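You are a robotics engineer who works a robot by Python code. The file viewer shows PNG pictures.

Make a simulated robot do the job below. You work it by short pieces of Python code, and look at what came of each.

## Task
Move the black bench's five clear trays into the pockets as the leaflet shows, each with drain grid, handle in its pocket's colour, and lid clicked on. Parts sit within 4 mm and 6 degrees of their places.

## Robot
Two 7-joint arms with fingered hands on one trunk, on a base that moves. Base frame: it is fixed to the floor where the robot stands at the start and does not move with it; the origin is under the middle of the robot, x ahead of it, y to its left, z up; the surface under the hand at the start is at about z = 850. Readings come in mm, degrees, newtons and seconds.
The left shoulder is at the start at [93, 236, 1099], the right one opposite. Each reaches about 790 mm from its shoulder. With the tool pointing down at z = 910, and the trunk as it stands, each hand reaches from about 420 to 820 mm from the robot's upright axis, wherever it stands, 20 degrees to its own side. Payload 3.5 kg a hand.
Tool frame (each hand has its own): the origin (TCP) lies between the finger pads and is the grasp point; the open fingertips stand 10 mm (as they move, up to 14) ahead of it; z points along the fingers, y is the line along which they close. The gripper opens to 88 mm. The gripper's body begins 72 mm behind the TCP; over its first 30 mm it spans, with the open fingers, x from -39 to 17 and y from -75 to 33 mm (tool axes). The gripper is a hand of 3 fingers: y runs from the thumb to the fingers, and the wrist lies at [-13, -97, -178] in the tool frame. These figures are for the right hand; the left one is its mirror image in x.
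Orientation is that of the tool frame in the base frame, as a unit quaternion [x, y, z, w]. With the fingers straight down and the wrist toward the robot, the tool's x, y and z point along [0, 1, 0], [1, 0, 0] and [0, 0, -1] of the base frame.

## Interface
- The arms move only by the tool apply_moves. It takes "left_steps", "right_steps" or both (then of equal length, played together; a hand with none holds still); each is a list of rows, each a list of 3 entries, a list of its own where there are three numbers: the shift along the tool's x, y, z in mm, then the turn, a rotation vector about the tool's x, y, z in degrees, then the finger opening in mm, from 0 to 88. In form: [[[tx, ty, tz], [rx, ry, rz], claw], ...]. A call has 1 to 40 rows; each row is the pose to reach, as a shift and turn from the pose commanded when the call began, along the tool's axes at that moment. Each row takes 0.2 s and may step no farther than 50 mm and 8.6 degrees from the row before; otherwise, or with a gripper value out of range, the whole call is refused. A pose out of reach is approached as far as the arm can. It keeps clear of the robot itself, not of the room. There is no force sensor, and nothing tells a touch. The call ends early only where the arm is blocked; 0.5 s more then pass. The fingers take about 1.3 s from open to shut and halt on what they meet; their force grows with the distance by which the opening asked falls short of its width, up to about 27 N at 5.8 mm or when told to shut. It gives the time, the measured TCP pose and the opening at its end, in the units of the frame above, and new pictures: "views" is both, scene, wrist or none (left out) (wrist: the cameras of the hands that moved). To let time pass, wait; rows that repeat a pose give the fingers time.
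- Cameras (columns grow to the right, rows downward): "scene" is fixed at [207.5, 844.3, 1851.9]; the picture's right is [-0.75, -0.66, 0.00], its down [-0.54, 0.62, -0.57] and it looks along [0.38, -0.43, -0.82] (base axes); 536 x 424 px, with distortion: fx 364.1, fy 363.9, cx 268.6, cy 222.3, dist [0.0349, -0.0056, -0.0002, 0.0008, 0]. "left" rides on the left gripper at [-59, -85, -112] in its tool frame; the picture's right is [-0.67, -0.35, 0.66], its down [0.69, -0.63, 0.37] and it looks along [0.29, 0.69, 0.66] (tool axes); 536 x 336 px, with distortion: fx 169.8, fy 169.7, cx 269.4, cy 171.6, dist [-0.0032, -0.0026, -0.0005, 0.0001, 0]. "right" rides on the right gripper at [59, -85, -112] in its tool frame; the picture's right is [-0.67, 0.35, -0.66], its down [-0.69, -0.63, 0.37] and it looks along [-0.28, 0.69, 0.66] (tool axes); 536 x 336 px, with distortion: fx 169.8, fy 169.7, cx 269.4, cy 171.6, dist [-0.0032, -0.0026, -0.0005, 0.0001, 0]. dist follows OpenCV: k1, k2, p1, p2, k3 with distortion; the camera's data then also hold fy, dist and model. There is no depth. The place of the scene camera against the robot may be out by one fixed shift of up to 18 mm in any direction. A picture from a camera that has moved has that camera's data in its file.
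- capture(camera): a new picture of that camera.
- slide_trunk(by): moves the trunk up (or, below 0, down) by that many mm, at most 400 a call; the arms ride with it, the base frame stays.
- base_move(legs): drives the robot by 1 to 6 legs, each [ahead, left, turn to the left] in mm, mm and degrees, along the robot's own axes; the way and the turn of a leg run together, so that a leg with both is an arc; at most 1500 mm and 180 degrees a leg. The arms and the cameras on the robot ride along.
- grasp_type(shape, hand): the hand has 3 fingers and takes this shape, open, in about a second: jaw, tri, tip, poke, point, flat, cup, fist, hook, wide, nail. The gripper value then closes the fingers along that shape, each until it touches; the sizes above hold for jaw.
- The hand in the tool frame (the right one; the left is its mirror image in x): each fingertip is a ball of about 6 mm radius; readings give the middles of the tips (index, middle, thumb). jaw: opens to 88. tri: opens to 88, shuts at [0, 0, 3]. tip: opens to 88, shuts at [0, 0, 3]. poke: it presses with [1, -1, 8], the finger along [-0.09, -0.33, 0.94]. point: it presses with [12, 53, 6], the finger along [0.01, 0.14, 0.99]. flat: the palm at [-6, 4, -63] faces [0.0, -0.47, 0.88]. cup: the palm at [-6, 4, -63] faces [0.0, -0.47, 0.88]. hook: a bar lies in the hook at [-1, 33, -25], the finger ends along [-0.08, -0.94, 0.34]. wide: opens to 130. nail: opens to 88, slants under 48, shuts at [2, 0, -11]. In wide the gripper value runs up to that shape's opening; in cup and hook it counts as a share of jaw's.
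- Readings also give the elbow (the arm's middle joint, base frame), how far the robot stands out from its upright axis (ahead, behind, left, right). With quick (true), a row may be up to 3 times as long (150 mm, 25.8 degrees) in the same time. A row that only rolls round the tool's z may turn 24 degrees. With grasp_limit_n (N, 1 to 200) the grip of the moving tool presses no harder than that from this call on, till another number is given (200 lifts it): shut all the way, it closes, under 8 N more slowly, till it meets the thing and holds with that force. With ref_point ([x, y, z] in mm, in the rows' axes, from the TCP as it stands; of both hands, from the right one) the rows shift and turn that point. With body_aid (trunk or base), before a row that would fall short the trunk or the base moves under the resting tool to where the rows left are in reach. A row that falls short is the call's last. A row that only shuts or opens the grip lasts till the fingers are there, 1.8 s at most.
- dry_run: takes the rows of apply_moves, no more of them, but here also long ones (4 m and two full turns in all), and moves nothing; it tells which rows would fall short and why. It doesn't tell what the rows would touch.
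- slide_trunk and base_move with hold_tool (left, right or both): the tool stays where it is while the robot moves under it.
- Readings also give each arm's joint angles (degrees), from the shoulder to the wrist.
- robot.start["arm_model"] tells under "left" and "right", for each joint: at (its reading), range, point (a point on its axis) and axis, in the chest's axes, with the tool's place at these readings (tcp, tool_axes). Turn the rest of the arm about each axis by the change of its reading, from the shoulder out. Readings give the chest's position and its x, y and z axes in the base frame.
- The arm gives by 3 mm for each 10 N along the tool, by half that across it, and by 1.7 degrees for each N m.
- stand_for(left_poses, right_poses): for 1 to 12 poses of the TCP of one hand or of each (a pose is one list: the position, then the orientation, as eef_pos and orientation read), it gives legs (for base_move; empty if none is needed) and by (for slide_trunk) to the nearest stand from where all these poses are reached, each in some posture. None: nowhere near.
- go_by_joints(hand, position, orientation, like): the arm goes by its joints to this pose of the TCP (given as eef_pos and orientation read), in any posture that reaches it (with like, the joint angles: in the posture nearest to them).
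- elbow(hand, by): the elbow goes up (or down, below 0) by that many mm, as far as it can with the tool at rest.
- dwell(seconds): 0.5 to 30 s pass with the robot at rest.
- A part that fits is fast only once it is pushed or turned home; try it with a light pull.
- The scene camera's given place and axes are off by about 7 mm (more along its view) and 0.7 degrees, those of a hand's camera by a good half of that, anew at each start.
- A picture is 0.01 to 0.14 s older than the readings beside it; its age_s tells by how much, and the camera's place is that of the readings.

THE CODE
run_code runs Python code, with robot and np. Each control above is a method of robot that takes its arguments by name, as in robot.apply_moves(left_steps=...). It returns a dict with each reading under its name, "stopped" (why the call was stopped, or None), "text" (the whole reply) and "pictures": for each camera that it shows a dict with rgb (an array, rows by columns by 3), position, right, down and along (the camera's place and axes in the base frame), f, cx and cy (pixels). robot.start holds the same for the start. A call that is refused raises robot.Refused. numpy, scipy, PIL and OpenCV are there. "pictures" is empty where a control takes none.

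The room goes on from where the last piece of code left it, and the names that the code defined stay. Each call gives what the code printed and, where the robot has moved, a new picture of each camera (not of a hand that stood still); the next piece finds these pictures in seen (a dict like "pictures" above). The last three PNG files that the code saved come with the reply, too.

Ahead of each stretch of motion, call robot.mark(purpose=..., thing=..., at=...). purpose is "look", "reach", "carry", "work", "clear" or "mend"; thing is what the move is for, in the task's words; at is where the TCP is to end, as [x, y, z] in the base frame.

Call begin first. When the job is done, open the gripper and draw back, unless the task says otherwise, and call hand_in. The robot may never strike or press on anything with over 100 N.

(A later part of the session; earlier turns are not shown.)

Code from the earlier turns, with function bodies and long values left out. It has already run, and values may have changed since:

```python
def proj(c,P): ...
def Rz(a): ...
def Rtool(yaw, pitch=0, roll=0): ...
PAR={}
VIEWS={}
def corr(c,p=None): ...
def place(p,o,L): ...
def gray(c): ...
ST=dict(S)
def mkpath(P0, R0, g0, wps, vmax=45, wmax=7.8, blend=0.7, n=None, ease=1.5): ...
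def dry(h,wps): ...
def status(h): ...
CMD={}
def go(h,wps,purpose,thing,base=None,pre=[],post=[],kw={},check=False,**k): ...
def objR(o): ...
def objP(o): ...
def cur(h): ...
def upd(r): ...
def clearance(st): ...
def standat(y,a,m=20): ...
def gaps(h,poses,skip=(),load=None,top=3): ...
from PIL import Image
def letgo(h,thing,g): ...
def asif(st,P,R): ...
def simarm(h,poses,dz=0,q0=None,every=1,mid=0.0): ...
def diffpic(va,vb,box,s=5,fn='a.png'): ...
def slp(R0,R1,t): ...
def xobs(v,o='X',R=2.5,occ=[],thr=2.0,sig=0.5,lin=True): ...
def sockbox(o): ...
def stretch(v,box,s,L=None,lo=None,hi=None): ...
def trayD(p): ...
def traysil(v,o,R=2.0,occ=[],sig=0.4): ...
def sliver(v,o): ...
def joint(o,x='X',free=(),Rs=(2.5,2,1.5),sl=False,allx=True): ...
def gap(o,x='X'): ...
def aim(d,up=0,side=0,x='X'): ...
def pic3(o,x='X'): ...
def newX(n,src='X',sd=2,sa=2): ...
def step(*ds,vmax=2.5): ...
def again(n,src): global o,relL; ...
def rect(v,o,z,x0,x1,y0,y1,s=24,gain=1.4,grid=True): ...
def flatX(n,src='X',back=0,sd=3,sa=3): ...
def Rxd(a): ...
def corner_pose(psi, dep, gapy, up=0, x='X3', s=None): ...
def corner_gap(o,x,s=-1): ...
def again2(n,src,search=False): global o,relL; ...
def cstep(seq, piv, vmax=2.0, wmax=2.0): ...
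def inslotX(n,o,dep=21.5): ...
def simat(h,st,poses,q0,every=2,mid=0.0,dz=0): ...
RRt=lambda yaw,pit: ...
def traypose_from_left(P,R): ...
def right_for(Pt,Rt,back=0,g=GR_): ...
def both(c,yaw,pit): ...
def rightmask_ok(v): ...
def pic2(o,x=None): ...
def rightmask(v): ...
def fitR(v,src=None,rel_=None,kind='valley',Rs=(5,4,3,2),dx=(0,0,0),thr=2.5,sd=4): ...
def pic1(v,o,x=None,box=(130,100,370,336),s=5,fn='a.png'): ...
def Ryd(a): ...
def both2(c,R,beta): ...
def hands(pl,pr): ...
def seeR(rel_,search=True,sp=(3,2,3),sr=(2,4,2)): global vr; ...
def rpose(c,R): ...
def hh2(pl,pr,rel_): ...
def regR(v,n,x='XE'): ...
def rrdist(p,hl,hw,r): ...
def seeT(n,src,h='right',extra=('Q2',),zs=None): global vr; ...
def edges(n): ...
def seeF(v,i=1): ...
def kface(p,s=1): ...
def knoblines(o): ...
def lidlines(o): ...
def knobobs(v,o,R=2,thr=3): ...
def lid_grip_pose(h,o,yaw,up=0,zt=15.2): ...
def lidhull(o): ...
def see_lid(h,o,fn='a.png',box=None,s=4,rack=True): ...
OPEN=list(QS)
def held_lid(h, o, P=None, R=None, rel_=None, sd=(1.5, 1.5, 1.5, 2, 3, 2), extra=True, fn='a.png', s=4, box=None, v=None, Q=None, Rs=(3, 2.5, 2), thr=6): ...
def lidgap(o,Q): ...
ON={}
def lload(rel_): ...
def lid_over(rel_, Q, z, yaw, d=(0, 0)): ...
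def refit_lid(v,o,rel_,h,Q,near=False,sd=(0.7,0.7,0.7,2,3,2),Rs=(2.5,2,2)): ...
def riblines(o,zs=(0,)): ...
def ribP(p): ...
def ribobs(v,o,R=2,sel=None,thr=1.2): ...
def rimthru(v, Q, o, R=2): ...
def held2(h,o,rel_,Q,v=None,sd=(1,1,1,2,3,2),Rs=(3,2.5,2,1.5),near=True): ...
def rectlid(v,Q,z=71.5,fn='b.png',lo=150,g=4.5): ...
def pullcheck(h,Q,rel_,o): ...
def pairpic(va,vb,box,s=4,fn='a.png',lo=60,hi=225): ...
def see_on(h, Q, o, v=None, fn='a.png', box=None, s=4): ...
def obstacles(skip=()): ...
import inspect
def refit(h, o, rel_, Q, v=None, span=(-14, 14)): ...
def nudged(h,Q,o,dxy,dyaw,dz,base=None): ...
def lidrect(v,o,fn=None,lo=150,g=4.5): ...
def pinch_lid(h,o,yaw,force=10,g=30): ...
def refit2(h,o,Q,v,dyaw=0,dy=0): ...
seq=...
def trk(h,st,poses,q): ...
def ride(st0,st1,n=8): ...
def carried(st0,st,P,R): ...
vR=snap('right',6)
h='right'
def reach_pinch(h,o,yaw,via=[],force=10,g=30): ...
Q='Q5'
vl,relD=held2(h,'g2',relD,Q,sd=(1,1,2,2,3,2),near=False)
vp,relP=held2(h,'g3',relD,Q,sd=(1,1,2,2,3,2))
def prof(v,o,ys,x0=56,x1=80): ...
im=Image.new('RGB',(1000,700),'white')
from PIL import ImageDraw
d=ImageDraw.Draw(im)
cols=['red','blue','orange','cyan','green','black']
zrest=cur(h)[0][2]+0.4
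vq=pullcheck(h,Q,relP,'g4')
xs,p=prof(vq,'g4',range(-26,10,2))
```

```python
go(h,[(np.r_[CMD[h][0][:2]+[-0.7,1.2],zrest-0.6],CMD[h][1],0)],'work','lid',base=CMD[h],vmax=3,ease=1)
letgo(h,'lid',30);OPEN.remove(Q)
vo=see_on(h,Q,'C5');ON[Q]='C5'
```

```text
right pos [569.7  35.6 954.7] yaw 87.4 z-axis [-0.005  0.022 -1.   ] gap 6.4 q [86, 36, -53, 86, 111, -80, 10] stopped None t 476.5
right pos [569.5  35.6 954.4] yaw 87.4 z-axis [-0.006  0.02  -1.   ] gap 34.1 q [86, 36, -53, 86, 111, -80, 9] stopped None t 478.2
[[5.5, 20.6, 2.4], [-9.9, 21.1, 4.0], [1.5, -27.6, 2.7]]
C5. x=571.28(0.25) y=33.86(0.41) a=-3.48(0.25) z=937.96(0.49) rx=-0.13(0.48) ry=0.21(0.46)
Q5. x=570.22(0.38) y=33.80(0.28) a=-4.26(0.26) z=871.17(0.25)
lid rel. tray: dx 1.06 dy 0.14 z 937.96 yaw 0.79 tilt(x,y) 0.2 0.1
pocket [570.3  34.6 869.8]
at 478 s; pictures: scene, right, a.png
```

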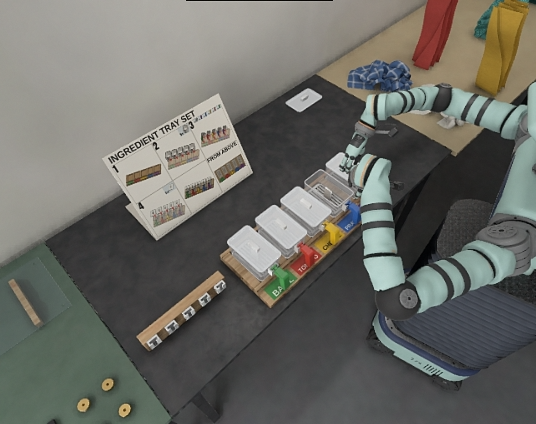

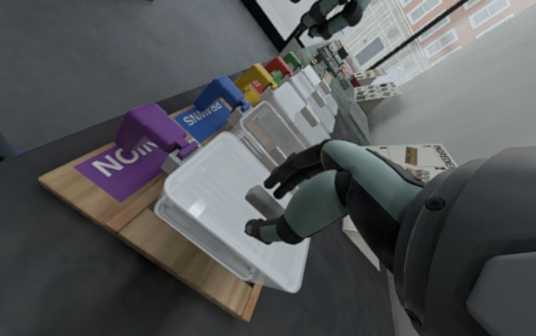

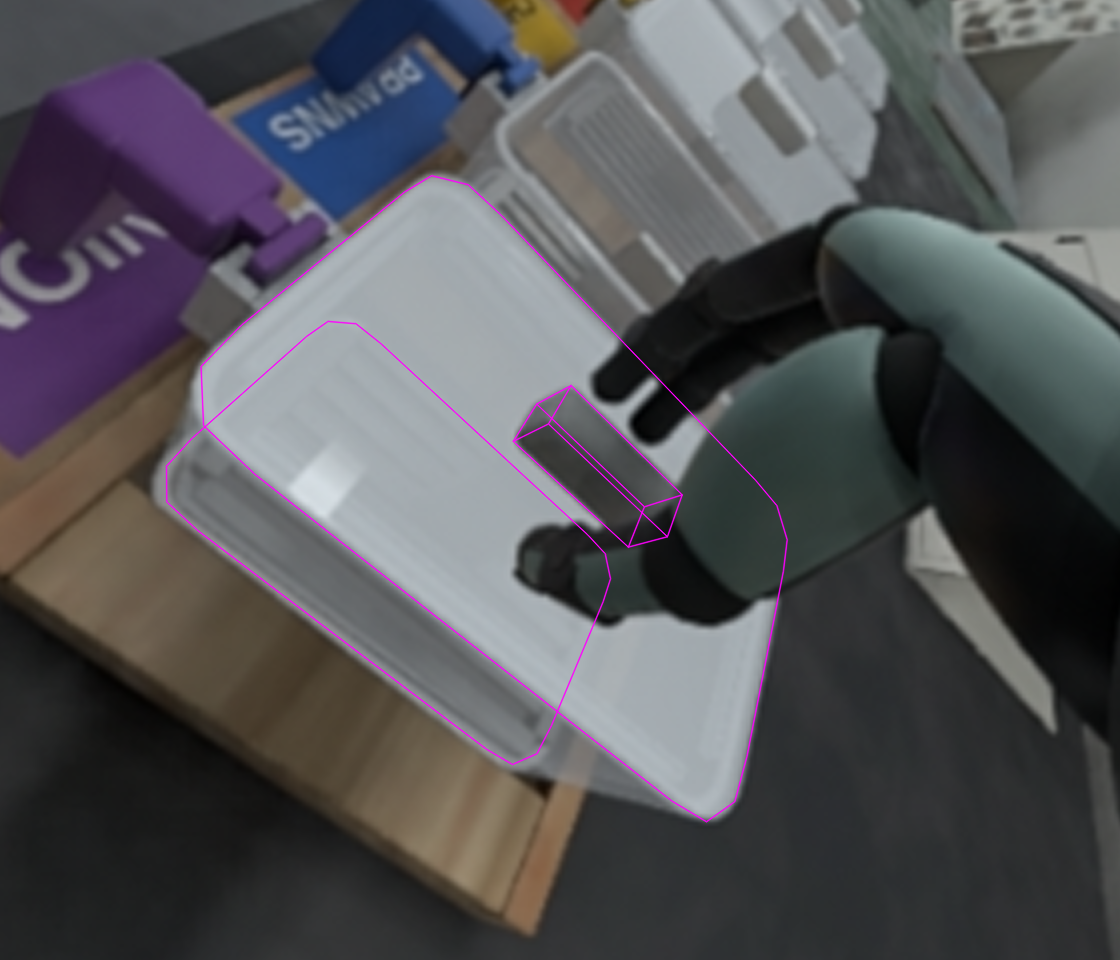

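```python
SR=standat(-165,35,28);s0=np.array(ST['robot x, y, heading']);print(SR)
P4,R4=lid_grip_pose(h,'L4',-4);P0,R0=CMD[h]
Pa,Ra=asif(SR,P4+[0,0,125],R4);print(Pa.round(),np.degrees(np.arctan2(Ra[1,1],Ra[0,1])))
wr=[(P0+[0,0,55],R0,30),(P0+[25,-60,72],slp(R0,Ra,0.15),30),(Pa,Ra,30)]
pr=mkpath(P0,R0,30,wr);print(len(pr),gaps(h,pr[1:]));q=simarm(h,pr,every=3);print(dry(h,pr)[:200])
sts=ride(s0,SR);print([round(clearance(s_)) for s_ in sts])
Pl,Rl=cur('left');print(gaps('left',[(*carried(s0,s_,Pl,Rl),30) for s_ in sts]),gaps('right',[(*carried(s0,s_,Pa,Ra),30) for s_ in sts]))
print([carried(s0,s_,Pa,Ra)[0].round().tolist() for s_ in sts[::2]],carried(s0,sts[-1],Pl,Rl)[0].round())
Pc,Rc=P4+[0,0,125],R4
for w in seq[:2]:
    p=mkpath(Pc,Rc,0,w);q=simat('right',SR,p,q,every=4);Pc,Rc=w[-1][:2];print()
```

```text
[  97.65755493 -165.           35.        ]
[ 811. -540.  997.] -29.200357983668717
18 [('C5k', (np.float64(41.4), 0, 0)), ('C5', (np.float64(51.6), 0, 8)), ('Q5', (np.float64(56.5), 0, 8))]
0 [571, 36, 968] e0 [88, 36, -53, 85, 112, -80, 10] elbow [476, -325, 1072] wrist [578, -66, 1144]
3 [593, -19, 1024] e0 [92, 47, -53, 92, 112, -82, 26] elbow [472, -373, 1114] wrist [574, -118, 1200]
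6 [641, -133, 1020] e0 [87, 63, -53, 98, 107, -80, 39] elbow [441, -454, 1122] wrist [586, -217, 1196]
9 [691, -251, 1013] e0 [83, 74, -53, 94, 102, -79, 48] elbow [407, -504, 1131] wrist [608, -307, 1190]
12 [740, -369, 1006] e0 [81, 79, -55, 82, 98, -79, 55] elbow [392, -519, 1134] wrist [643, -389, 1183]
15 [789, -487, 1000] e0 [84, 73, -57, 56, 92, -80, 56] elbow [411, -498, 1130] wrist [693, -468, 1177]
17 [811, -540, 997] e0 [90, 64, -58, 30, 88, -78, 49] elbow [441, -453, 1132] wrist [720, -504, 1174]
every row is in reach
[108, 97, 86, 76, 66, 56, 46, 37, 28]
[('Q4', (np.float64(92.6), 0, 4)), ('C3', (np.float64(93.8), 1, 4)), ('J4', (np.float64(95.8), 0, 0))] [('wall', (np.float64(63.2), 8, 2)), ('L4k', (np.float64(111.8), 8, 8)), ('L4', (np.float64(126.7), 7, 0))]
[[811.0, -540.0, 997.0], [866.0, -473.0, 997.0], [912.0, -401.0, 997.0], [951.0, -325.0, 997.0], [981.0, -244.0, 997.0]] [ 372.  270. 1041.]
0 [981, -244, 985] e0 [89, 65, -58, 32, 88, -77, 51] elbow [610, -328, 1124] wrist [884, -249, 1163]
4 [981, -244, 872] e0 [77, 62, -60, 33, 84, -63, 51] elbow [609, -333, 1071] wrist [884, -249, 1049]

0 [980, -244, 886] e0 [78, 63, -60, 36, 84, -65, 53] elbow [609, -339, 1078] wrist [882, -250, 1064]
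4 [868, -152, 953] e0 [76, 79, -57, 81, 91, -74, 59] elbow [591, -412, 1115] wrist [781, -198, 1131]
8 [739, -37, 992] e0 [82, 76, -54, 99, 99, -78, 53] elbow [599, -389, 1124] wrist [686, -120, 1170]
12 [619, 93, 1003] e0 [90, 56, -55, 98, 104, -81, 43] elbow [611, -284, 1113] wrist [610, -4, 1181]
15 [579, 143, 956] e0 [87, 45, -58, 94, 98, -77, 37] elbow [604, -236, 1082] wrist [584, 46, 1134]
at 478 s; pictures: scene
```

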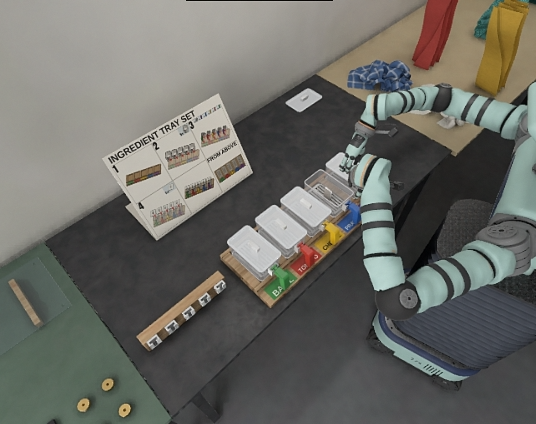

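```python
Pm,Rm=np.array([790,-125,1005.]),Rtool(32)
wr=[(P0+[0,0,52],R0,30),(Pm,Rm,30)]
pr=mkpath(P0,R0,30,wr);print(len(pr),gaps(h,pr[1:]));q=simarm(h,pr,every=3);print(dry(h,pr)[:200]);print([p[0].round().tolist() for p in pr[:3]])
for s_ in sts[::2]: q=simat('right',s_,[(Pm,Rm,30)],q)
p=mkpath(Pm,Rm,30,[(P4+[0,0,60],R4,30),(P4,R4,30)]);q=simat('right',SR,p,q,every=3);print(gaps(h,p[:-2]))
```

```text
10 [('C5k', (np.float64(38.1), 0, 4)), ('C5', (np.float64(48.3), 0, 8)), ('Q5', (np.float64(53.1), 0, 8))]
0 [571, 36, 968] e0 [88, 36, -53, 85, 112, -80, 10] elbow [476, -325, 1072] wrist [578, -66, 1144]
3 [633, -10, 1006] e0 [91, 42, -53, 80, 111, -82, 18] elbow [476, -348, 1102] wrist [614, -109, 1182]
6 [721, -75, 1005] e0 [93, 44, -55, 68, 104, -80, 26] elbow [474, -359, 1113] wrist [667, -158, 1182]
9 [790, -125, 1005] e0 [96, 41, -57, 50, 99, -78, 29] elbow [477, -337, 1124] wrist [714, -187, 1183]
every row is in reach
[[571.0, 36.0, 968.0], [576.0, 32.0, 1003.0], [603.0, 12.0, 1006.0]]
0 [790, -125, 1005] e0 [97, 41, -57, 50, 99, -78, 29] elbow [478, -338, 1122] wrist [714, -187, 1183]
0 [790, -125, 1005] e0 [92, 53, -57, 65, 99, -80, 40] elbow [506, -375, 1120] wrist [714, -187, 1183]
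0 [790, -125, 1005] e0 [88, 64, -57, 77, 98, -80, 48] elbow [533, -402, 1123] wrist [714, -187, 1183]
0 [790, -125, 1005] e0 [84, 75, -56, 88, 99, -80, 55] elbow [557, -422, 1131] wrist [714, -187, 1183]
0 [790, -125, 1005] e0 [80, 86, -56, 98, 99, -79, 61] elbow [577, -437, 1145] wrist [714, -187, 1183]
0 [800, -132, 1001] e0 [80, 86, -56, 96, 99, -78, 61] elbow [578, -437, 1143] wrist [723, -191, 1179]
3 [894, -190, 965] e0 [78, 80, -59, 75, 92, -75, 62] elbow [590, -415, 1123] wrist [802, -223, 1143]
6 [980, -244, 922] e0 [81, 65, -60, 37, 86, -70, 53] elbow [610, -340, 1095] wrist [882, -249, 1100]
8 [981, -244, 872] e0 [77, 62, -61, 34, 85, -63, 51] elbow [609, -333, 1072] wrist [884, -249, 1049]
[('L4k', (np.float64(38.7), 6, 0)), ('L4', (np.float64(52.3), 6, 0)), ('bench', (np.float64(60.3), 6, 0))]
at 478 s; pictures: scene
```

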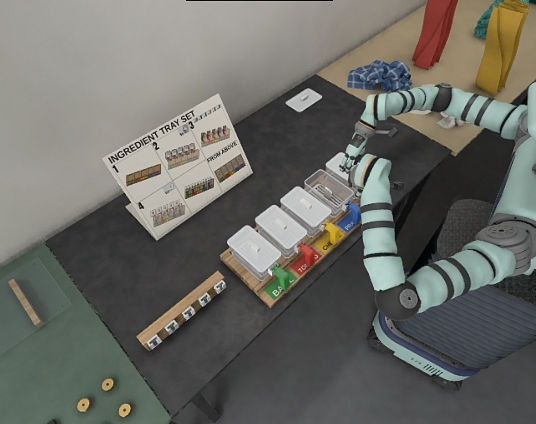

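```python
go(h,wr,'reach','lid',base=CMD[h])
x,y,a=ST['robot x, y, heading'];th=np.radians(SR[2]-a);d=Rz(-a)[:2,:2]@(np.array(SR[:2])-[x,y]);leg=Rz(-np.degrees(th)/2)[:2,:2]@d/(np.sin(th/2)/(th/2))
robot.mark(purpose='reach',thing='lid',at=[float(q_) for q_ in Pm])
r=upd(robot.base_move(legs=[[float(round(leg[0],1)),float(round(leg[1],1)),float(round(SR[2]-a,1))]],hold_tool='right'))
print(leg.round(),ST['robot x, y, heading'],r['stopped'],'clear %.0f'%clearance(np.array(ST['robot x, y, heading'])));status('left');status('right')
vs=see_lid(h,'L4',rack=False)
```

```text
right pos [ 789.8 -124.2 1002.9] yaw 32.2 z-axis [-0.008 -0.002 -1.   ] gap 27.5 q [96, 42, -56, 52, 99, -79, 30] stopped None t 481.2
[ 26. -84.] [100.0, -162.5, 34.9] None clear 26
left pos [ 375.   267.9 1042.8] yaw -20.8 z-axis [-0.006  0.005 -1.   ] gap 31.0 q [70, 77, -30, 116, 126, -89, 28] stopped None t 485.4
right pos [ 790.  -124.9 1003.2] yaw 32.4 z-axis [-0.006  0.001 -1.   ] gap 27.5 q [79, 87, -55, 99, 99, -78, 60] stopped None t 485.4
L4. x=981.82(1.34) y=-245.34(1.27) a=85.49(0.79)
r249. t0=-0.56(0.59) r0=-0.03(0.14) t1=-0.16(0.60) r1=0.19(0.12) t2=0.66(0.58) r2=-0.08(0.14)
{'L4out': (22, 0.44), 'L4knob': (13, 0.21)}
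at 485 s; pictures: scene, right, left, a.png
```

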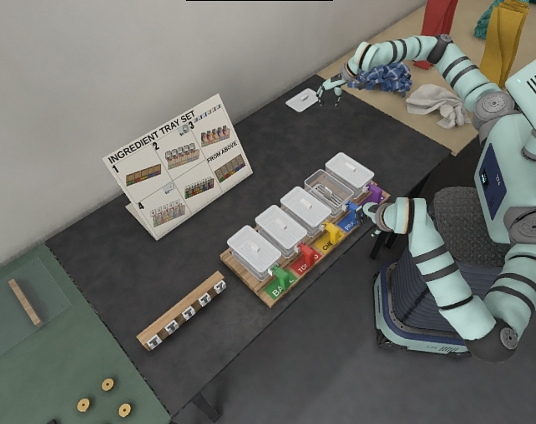

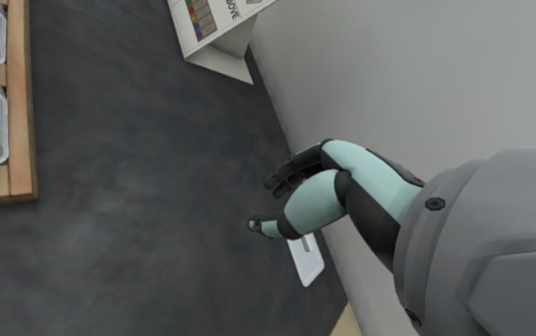

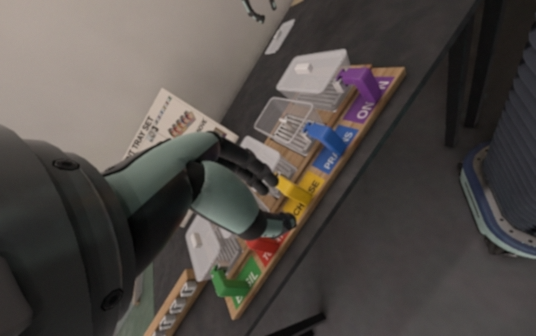

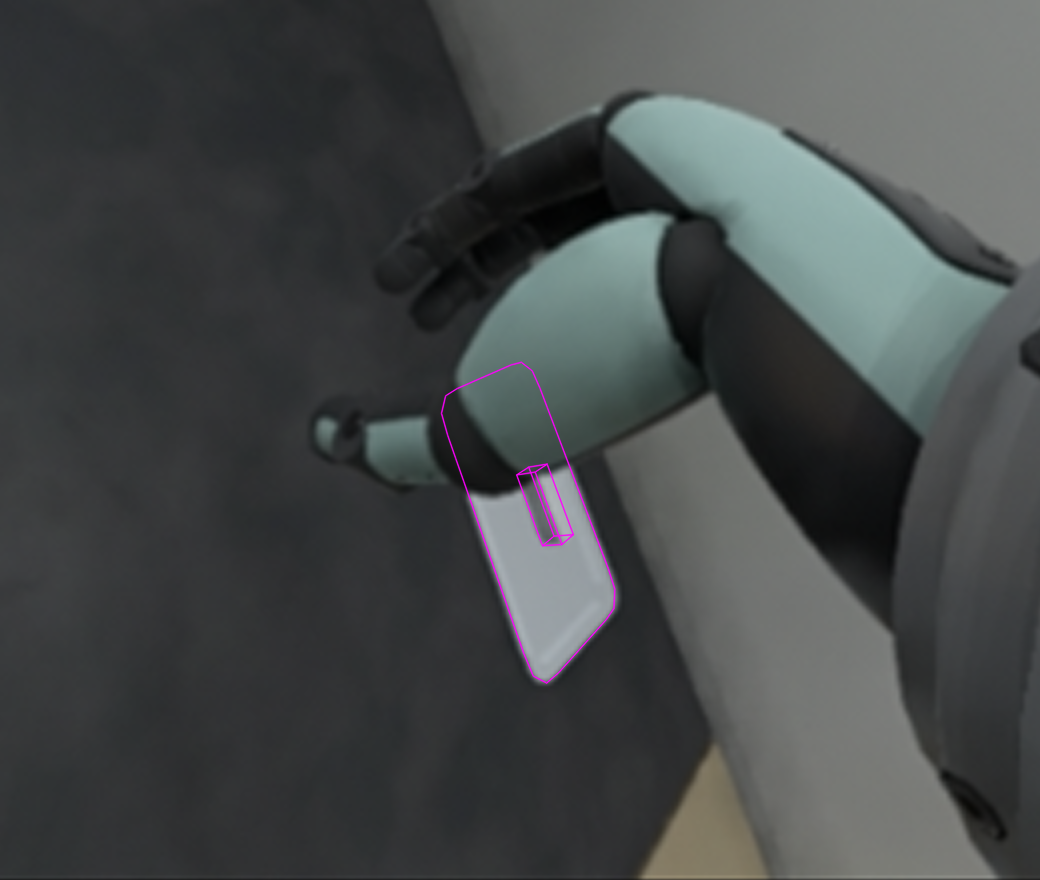

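```python
Pg,Rg=lid_grip_pose(h,'L4',-4,50)
go(h,[(Pg+[-25,15,22],slp(cur(h)[1],Rg,0.9),30),(Pg,Rg,30)],'reach','lid',check=True)
vs=see_lid(h,'L4',rack=False);print(ST['right_fingertips'])
```

```text
right pos [ 979.9 -242.9  923.3] yaw -4.6 z-axis [ 0.003 -0.    -1.   ] gap 27.5 q [80, 65, -58, 38, 85, -70, 54] stopped None t 487.9
L4. x=981.45(0.67) y=-246.61(0.74) a=85.45(0.26)
r250. t0=0.44(0.54) r0=-0.07(0.14) t1=-0.74(0.57) r1=-0.05(0.13) t2=-1.10(0.49) r2=0.00(0.14)
{'L4out': (34, 0.14), 'L4knob': (13, 0.64)}
[[5.2, 21.1, 4.4], [-9.2, 20.2, 2.9], [0.1, -21.7, 3.0]]
at 488 s; pictures: scene, right, a.png
```

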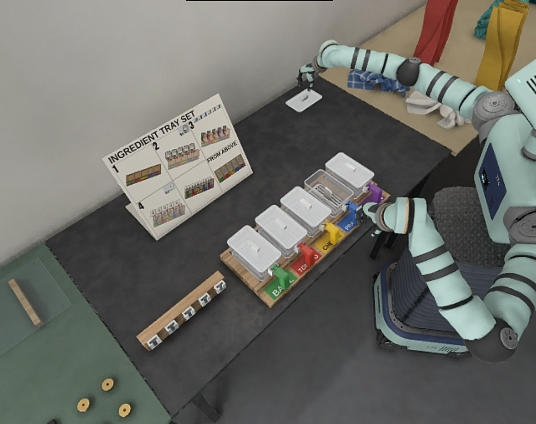

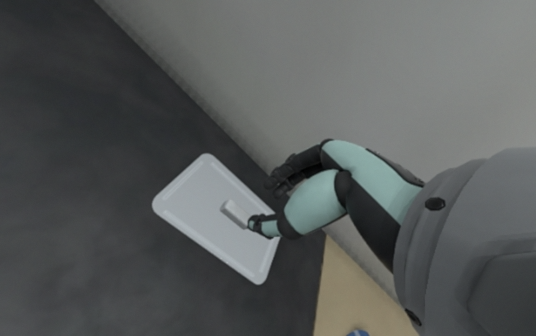

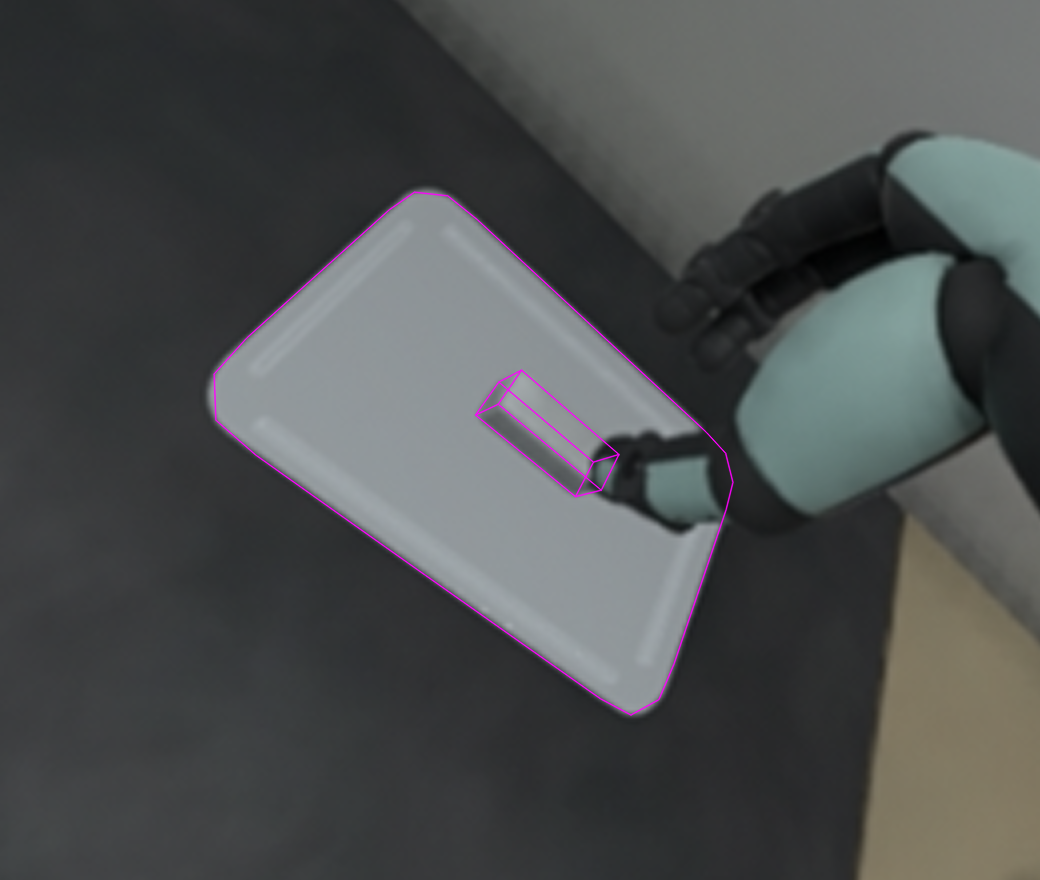

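```python
vl,relD=pinch_lid(h,'L4',-4)
Q='Q4';P0,R0=cur(h)
P1,R1=lid_over(relD,Q,951,86)
wps=[(P0+[-8,3,42],R0,0),(np.array([790,-40,990.]),slp(R0,R1,0.55),0),(P1+[45,-8,38],R1,0),(P1+[3,0,20],R1,0),(P1,R1,0)]
ps=mkpath(P0,R0,0,wps,vmax=40);print(len(ps),P1.round());print(gaps(h,ps[2:],load=lload(relD),top=6))
q=simarm(h,ps,every=3);print([ (p[0].round().tolist()) for p in ps[-5:]])
```

```text
right pos [ 982.  -245.5  871. ] yaw -4.6 z-axis [ 0.003 -0.    -1.   ] gap 7.4 q [76, 62, -58, 34, 82, -63, 52] stopped None t 490.5
[[5.5, 7.6, 3.2], [-9.4, 10.2, 3.1], [0.4, -13.1, 2.9]]
L4h. x=980.88(0.65) y=-246.34(0.62) a=87.63(0.25) z=853.29(0.50) rx=-0.15(0.49) ry=0.60(0.44)
r251. t0=-0.02(0.55) r0=0.01(0.14) t1=0.08(0.56) r1=0.00(0.14) t2=0.06(0.52) r2=-0.01(0.15)
{'L4hout': (30, 0.21), 'L4hknob': (4, 0.56)}
in hand [-1.  -1.2 18.2] up [ 0.011 -0.004 -1.   ] long [ 0.999 -0.041  0.011]
right [[6.0, -9.1, 15.0], [-9.0, -11.1, 14.9], [1.7, 11.8, 15.3]]
18 [578. 145. 969.]
[('Q4', (np.float64(9.9), 15, 25)), ('J4', (np.float64(14.3), 15, 31)), ('Q4s', (np.float64(14.9), 15, 31)), ('C3', (np.float64(18.2), 15, 18)), ('C5', (np.float64(18.7), 15, 32)), ('Q5', (np.float64(21.8), 15, 32))]
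0 [980, -245, 884] e0 [77, 61, -58, 34, 82, -65, 52] elbow [608, -334, 1077] wrist [882, -249, 1062]
3 [919, -182, 936] e0 [75, 73, -56, 65, 87, -73, 59] elbow [599, -387, 1102] wrist [826, -211, 1114]
6 [845, -100, 967] e0 [77, 74, -54, 81, 93, -76, 55] elbow [598, -389, 1112] wrist [768, -159, 1145]
9 [769, -18, 992] e0 [82, 69, -53, 88, 99, -79, 48] elbow [605, -359, 1115] wrist [717, -100, 1170]
12 [691, 65, 1000] e0 [86, 58, -53, 89, 103, -81, 40] elbow [611, -302, 1110] wrist [668, -29, 1178]
15 [609, 140, 1001] e0 [90, 46, -54, 87, 105, -82, 33] elbow [603, -235, 1104] wrist [614, 43, 1179]
17 [578, 145, 969] e0 [88, 44, -56, 93, 99, -79, 39] elbow [602, -233, 1088] wrist [583, 48, 1147]
[[664.0, 93.0, 1003.0], [638.0, 121.0, 1006.0], [609.0, 140.0, 1001.0], [581.0, 145.0, 981.0], [578.0, 145.0, 969.0]]
at 490 s; pictures: scene, right, a.png
```

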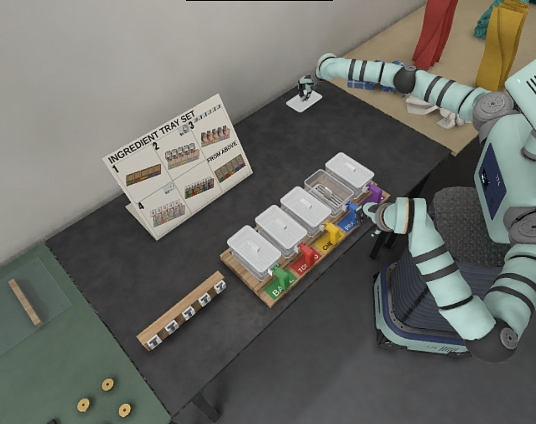

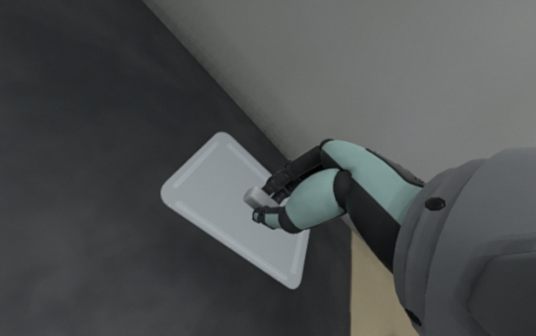

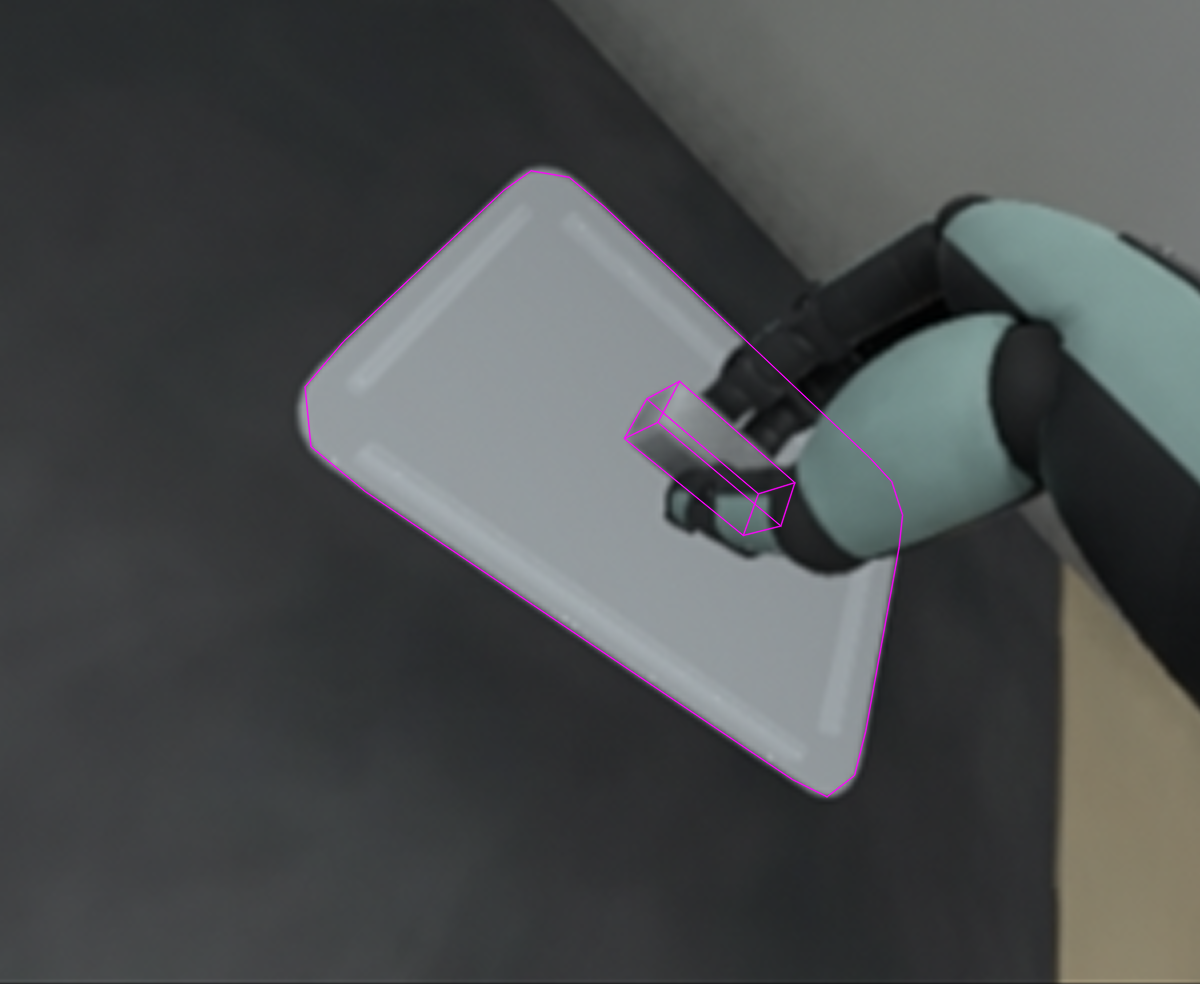

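```python
go(h,wps,'carry','lid',vmax=40,check=True)
print(ST['right_fingertips'],ST['right_elbow'])
vl,relD=refit(h,'k1',relD,Q);rectlid(vl,Q,objP('k1')[2]-865.8,lo=140)
```

```text
right pos [576.2 143.6 967.8] yaw 84.8 z-axis [-0.008 -0.008 -1.   ] gap 7.7 q [89, 46, -58, 94, 99, -78, 39] stopped None t 495.2
[[5.5, 7.6, 3.2], [-9.4, 10.2, 3.1], [-0.3, -11.5, 2.0]] [605.1, -236.8, 1094.1]
coarse [18.3  2.   0. ]
k1. x=576.70(0.28) y=140.92(0.38) a=177.37(0.24) z=949.87(0.50) rx=2.18(0.49) ry=0.06(0.42)
r252. t0=0.31(0.49) r0=0.00(0.10) t1=0.41(0.39) r1=-0.05(0.10) t2=0.61(0.31) r2=0.03(0.10)
Q4. x=577.47(0.33) y=143.22(0.30) a=-4.41(0.27) z=871.18(0.19)
{'rackL2': (1, 0.73), 'rackL3': (4, 0.22), 'rackL4': (6, 0.09), 'rackL5': (6, 0.11), 'Q4top': (6, 0.24), 'Q4bot': (14, 0.32), 'k1out': (27, 0.39), 'k1rib': (23, 0.78), 'rackL1': (1, 1.07)}
in hand [-1.3 -1.4 17.4] up [ 0.01   0.029 -1.   ] long [ 0.999 -0.045  0.009]
lid rel. tray: dx -0.60 dy -2.35 z 949.87 yaw 1.78 tilt(x,y) -0.1 2.2
at 495 s; pictures: scene, right, a.png, b.png
```

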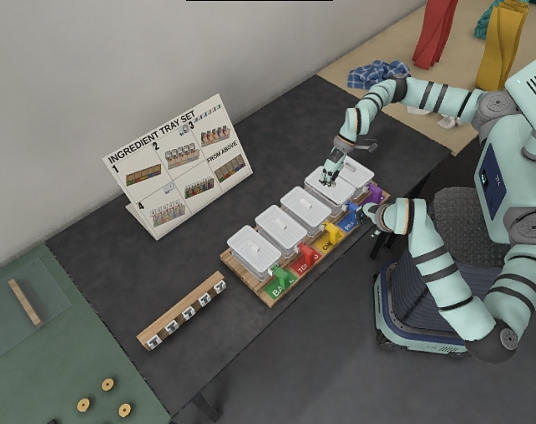

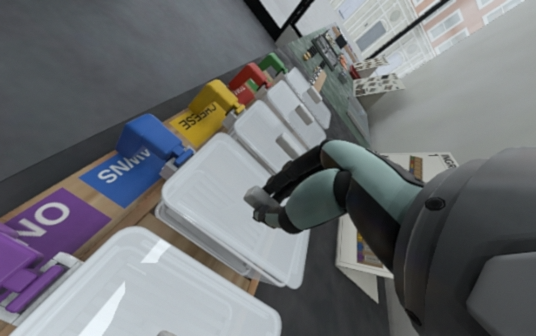

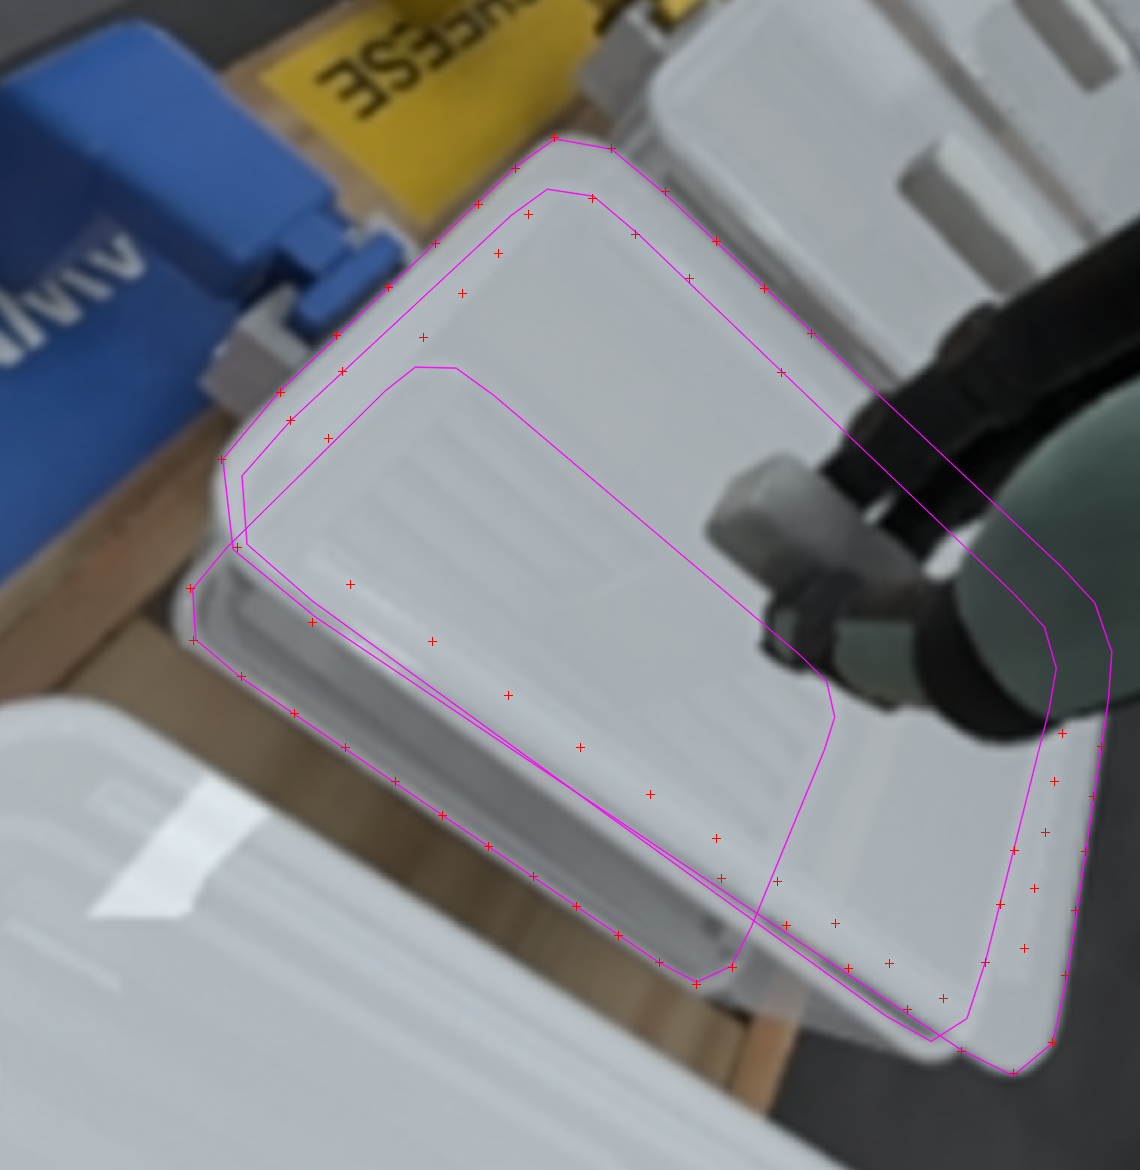

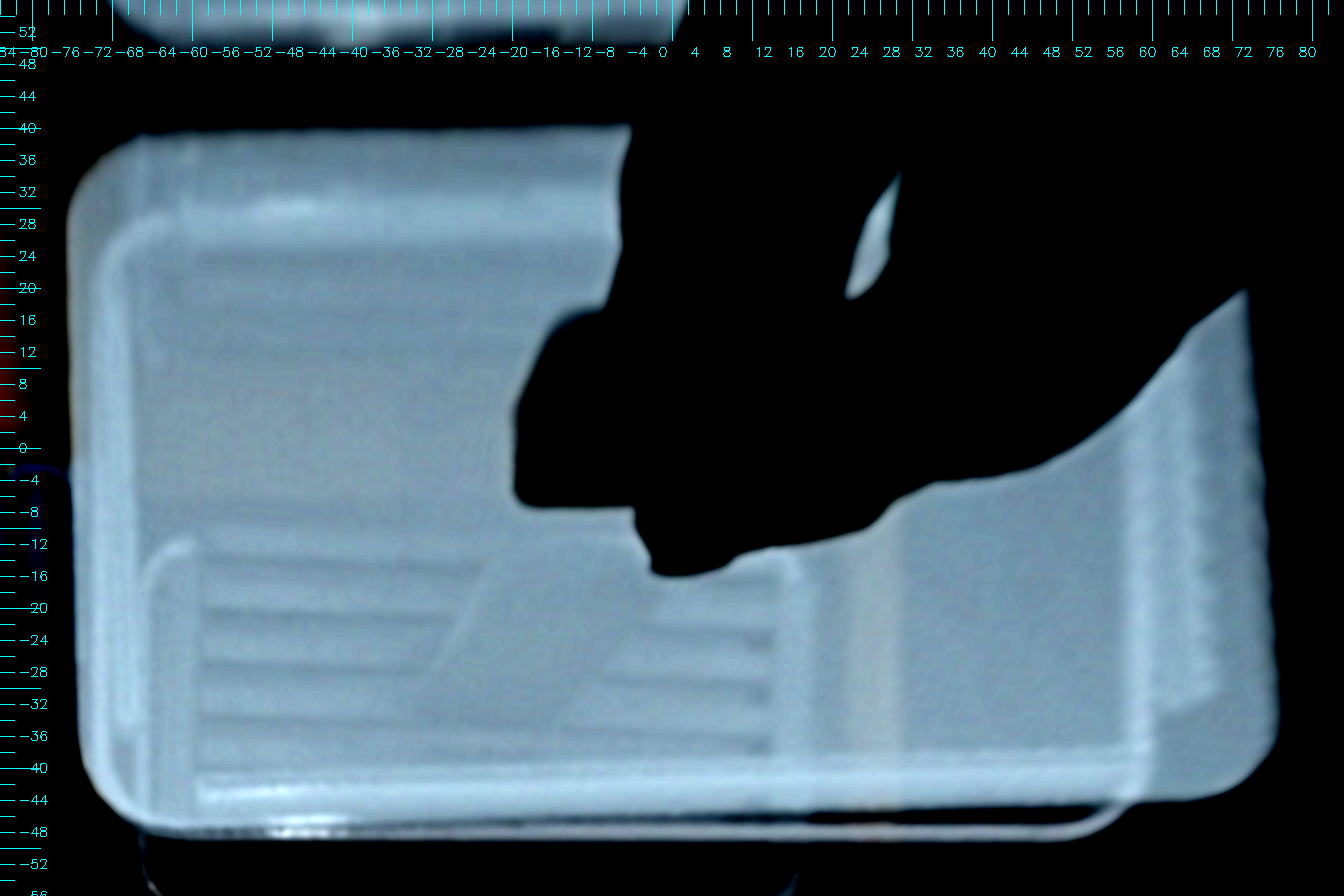

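```python
dd=(0.3,0.2)
go(h,[(*lid_over(relD,Q,943.2,86,dd),0),(*lid_over(relD,Q,937.6,86,dd),0)],'carry','lid',vmax=2.5,wmax=0.9,blend=0.2)
print(ST['right_fingertips'])
vl,relD=held2(h,'k2',relD,Q,sd=(1,1,2,2,3,2),near=False);rectlid(vl,Q,71.5,lo=140)
```

```text
right pos [577.1 145.2 956.5] yaw 83.1 z-axis [-0.008  0.029 -1.   ] gap 7.7 q [86, 46, -58, 96, 95, -75, 41] stopped None t 496.7
[[5.5, 7.6, 3.2], [-9.4, 10.2, 3.1], [-0.3, -11.5, 2.0]]
k2. x=577.45(0.27) y=143.35(0.39) a=175.56(0.25) z=938.72(0.57) rx=-0.30(0.54) ry=0.17(0.44)
r253. t0=0.32(0.50) r0=0.06(0.10) t1=0.70(0.39) r1=-0.10(0.11) t2=0.69(0.33) r2=0.09(0.11)
Q4. x=576.89(0.40) y=143.42(0.28) a=-4.40(0.26) z=871.19(0.19)
{'rackL1': (1, 1.45), 'rackL2': (1, 0.32), 'rackL3': (2, 0.27), 'rackL4': (6, 0.14), 'rackL5': (6, 0.17), 'Q4top': (2, 0.62), 'Q4bot': (15, 0.24), 'k2out': (19, 0.33), 'k2rib': (18, 0.26)}
in hand [-1.3 -1.5 17.2] up [ 0.012  0.024 -1.   ] long [ 0.999 -0.043  0.01 ]
lid rel. tray: dx 0.57 dy -0.02 z 938.72 yaw -0.04 tilt(x,y) -0.2 -0.3
at 497 s; pictures: scene, right, a.png, b.png
```

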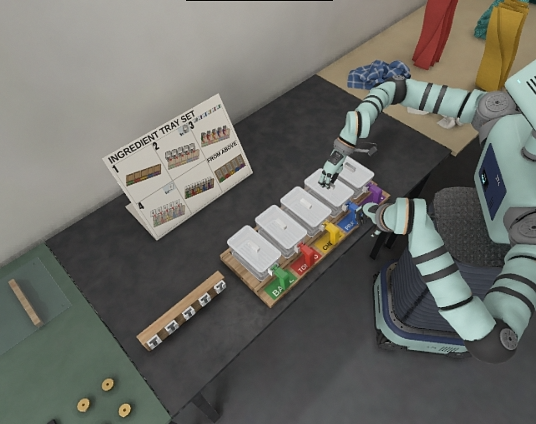

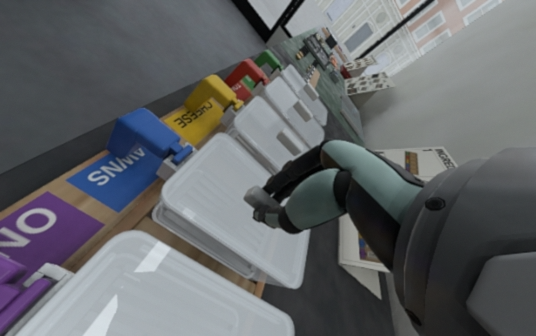

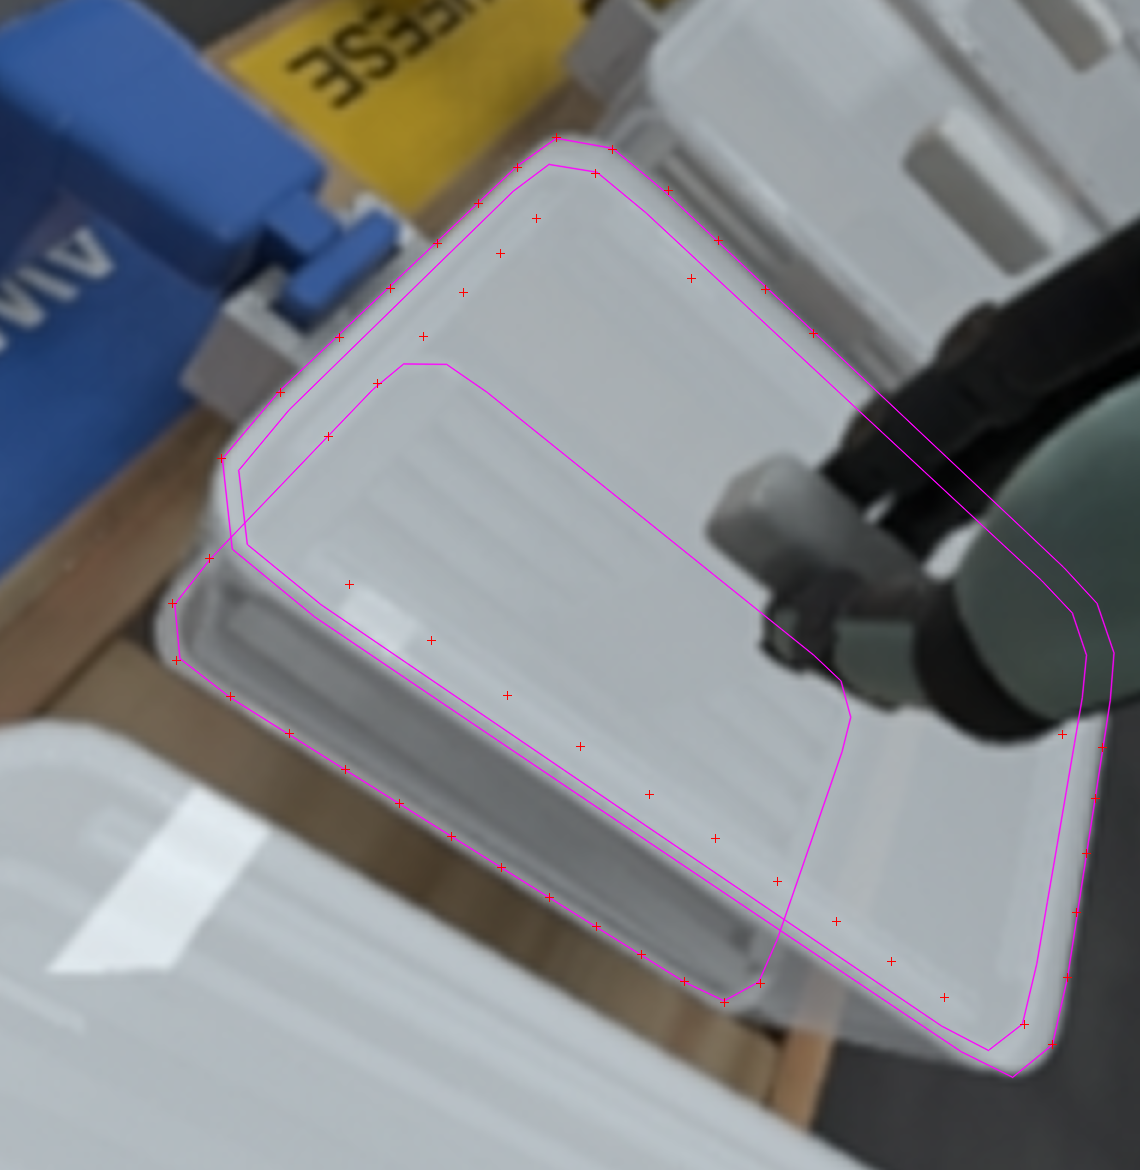

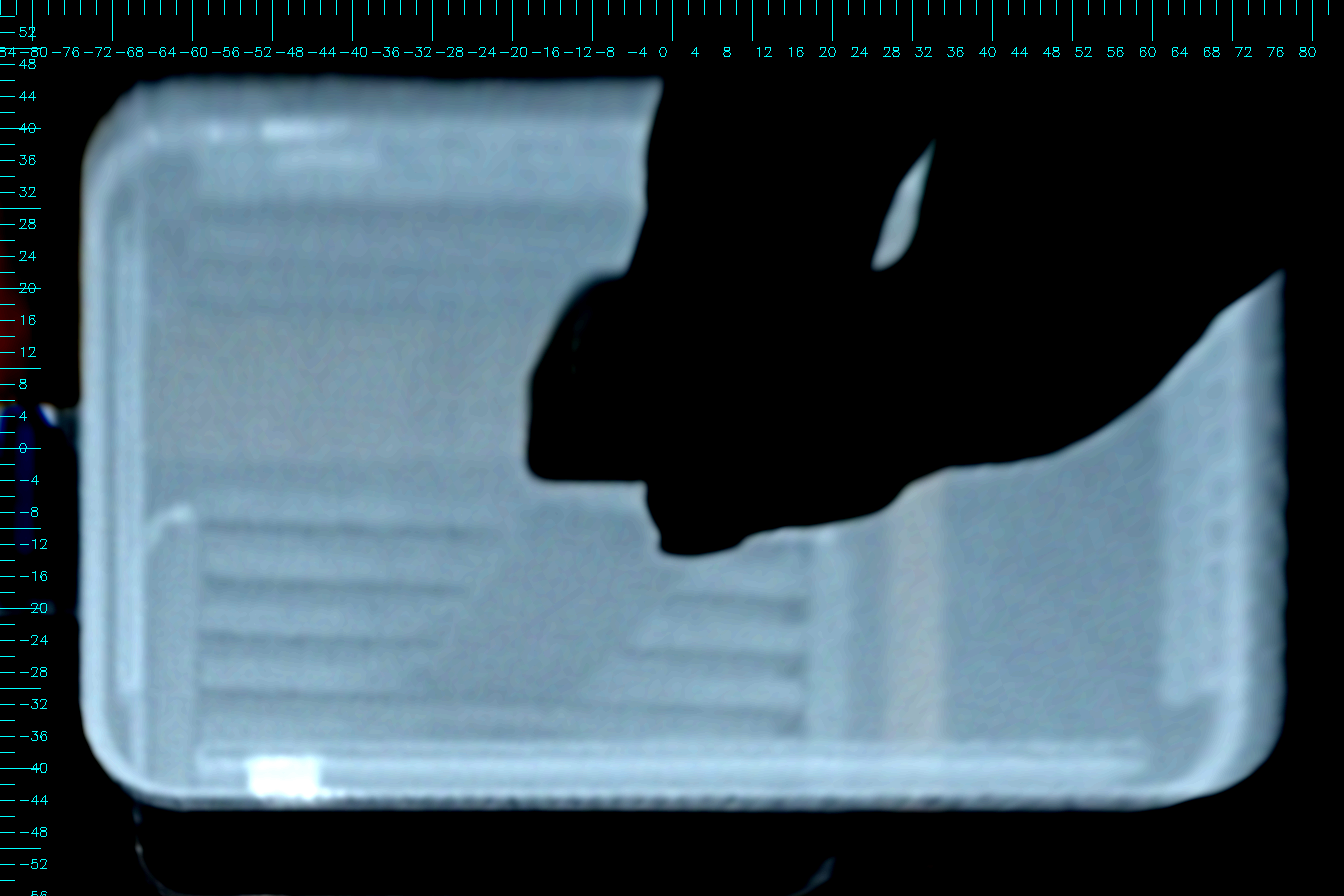

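```python
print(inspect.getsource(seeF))
for i in range(1,6):
    d=objR(f'Q{i}').T@(objP(f'F{i}')-objP(f'Q{i}'));print(i,d.round(1),round((PAR[f'F{i}.a']-PAR[f'Q{i}.a']+90)%180-90,1))
im=[]
for v,Q_ in ((vl,'Q4'),('r245','Q5')):
    im.append(np.clip((rect(v,Q_,objP('F4')[2]-871.2+5,-84,84,-56,56,s=5,gain=1.0).astype(float)-140)*4.5,0,255).astype(np.uint8))
Image.fromarray(np.hstack(im)).save('a.png');print(vR)
```

```text
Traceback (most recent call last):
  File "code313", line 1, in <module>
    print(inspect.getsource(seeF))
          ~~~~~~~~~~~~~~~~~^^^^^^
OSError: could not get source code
at 497 s; pictures: none, as the robot has not moved
```

```python
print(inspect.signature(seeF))
for i in range(1,6):
    d=objR(f'Q{i}').T@(objP(f'F{i}')-objP(f'Q{i}'));print(i,d.round(1),round((PAR[f'F{i}.a']-PAR[f'Q{i}.a']+90)%180-90,1))
im=[]
for v,Q_ in ((vl,'Q4'),('r245','Q5')):
    im.append(np.clip((rect(v,Q_,objP('F4')[2]-871.2+5,-84,84,-56,56,s=5,gain=1.0).astype(float)-140)*4.5,0,255).astype(np.uint8))
Image.fromarray(np.hstack(im)).save('b.png');print(vR)
seeF(vR,4)
d=objR('Q4').T@(objP('F4')-objP('Q4'));print(d.round(1),round((PAR['F4.a']-PAR['Q4.a']+90)%180-90,1))
```

```text
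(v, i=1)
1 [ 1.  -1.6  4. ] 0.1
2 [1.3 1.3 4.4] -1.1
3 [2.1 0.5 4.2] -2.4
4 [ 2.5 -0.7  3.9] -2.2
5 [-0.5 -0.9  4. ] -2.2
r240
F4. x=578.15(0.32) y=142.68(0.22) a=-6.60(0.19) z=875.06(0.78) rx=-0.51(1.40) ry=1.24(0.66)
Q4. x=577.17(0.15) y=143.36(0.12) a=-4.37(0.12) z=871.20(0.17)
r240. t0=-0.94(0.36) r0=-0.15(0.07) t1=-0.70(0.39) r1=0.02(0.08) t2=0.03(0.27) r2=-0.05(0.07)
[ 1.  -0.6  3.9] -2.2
at 497 s; pictures: b.png, a.png
```

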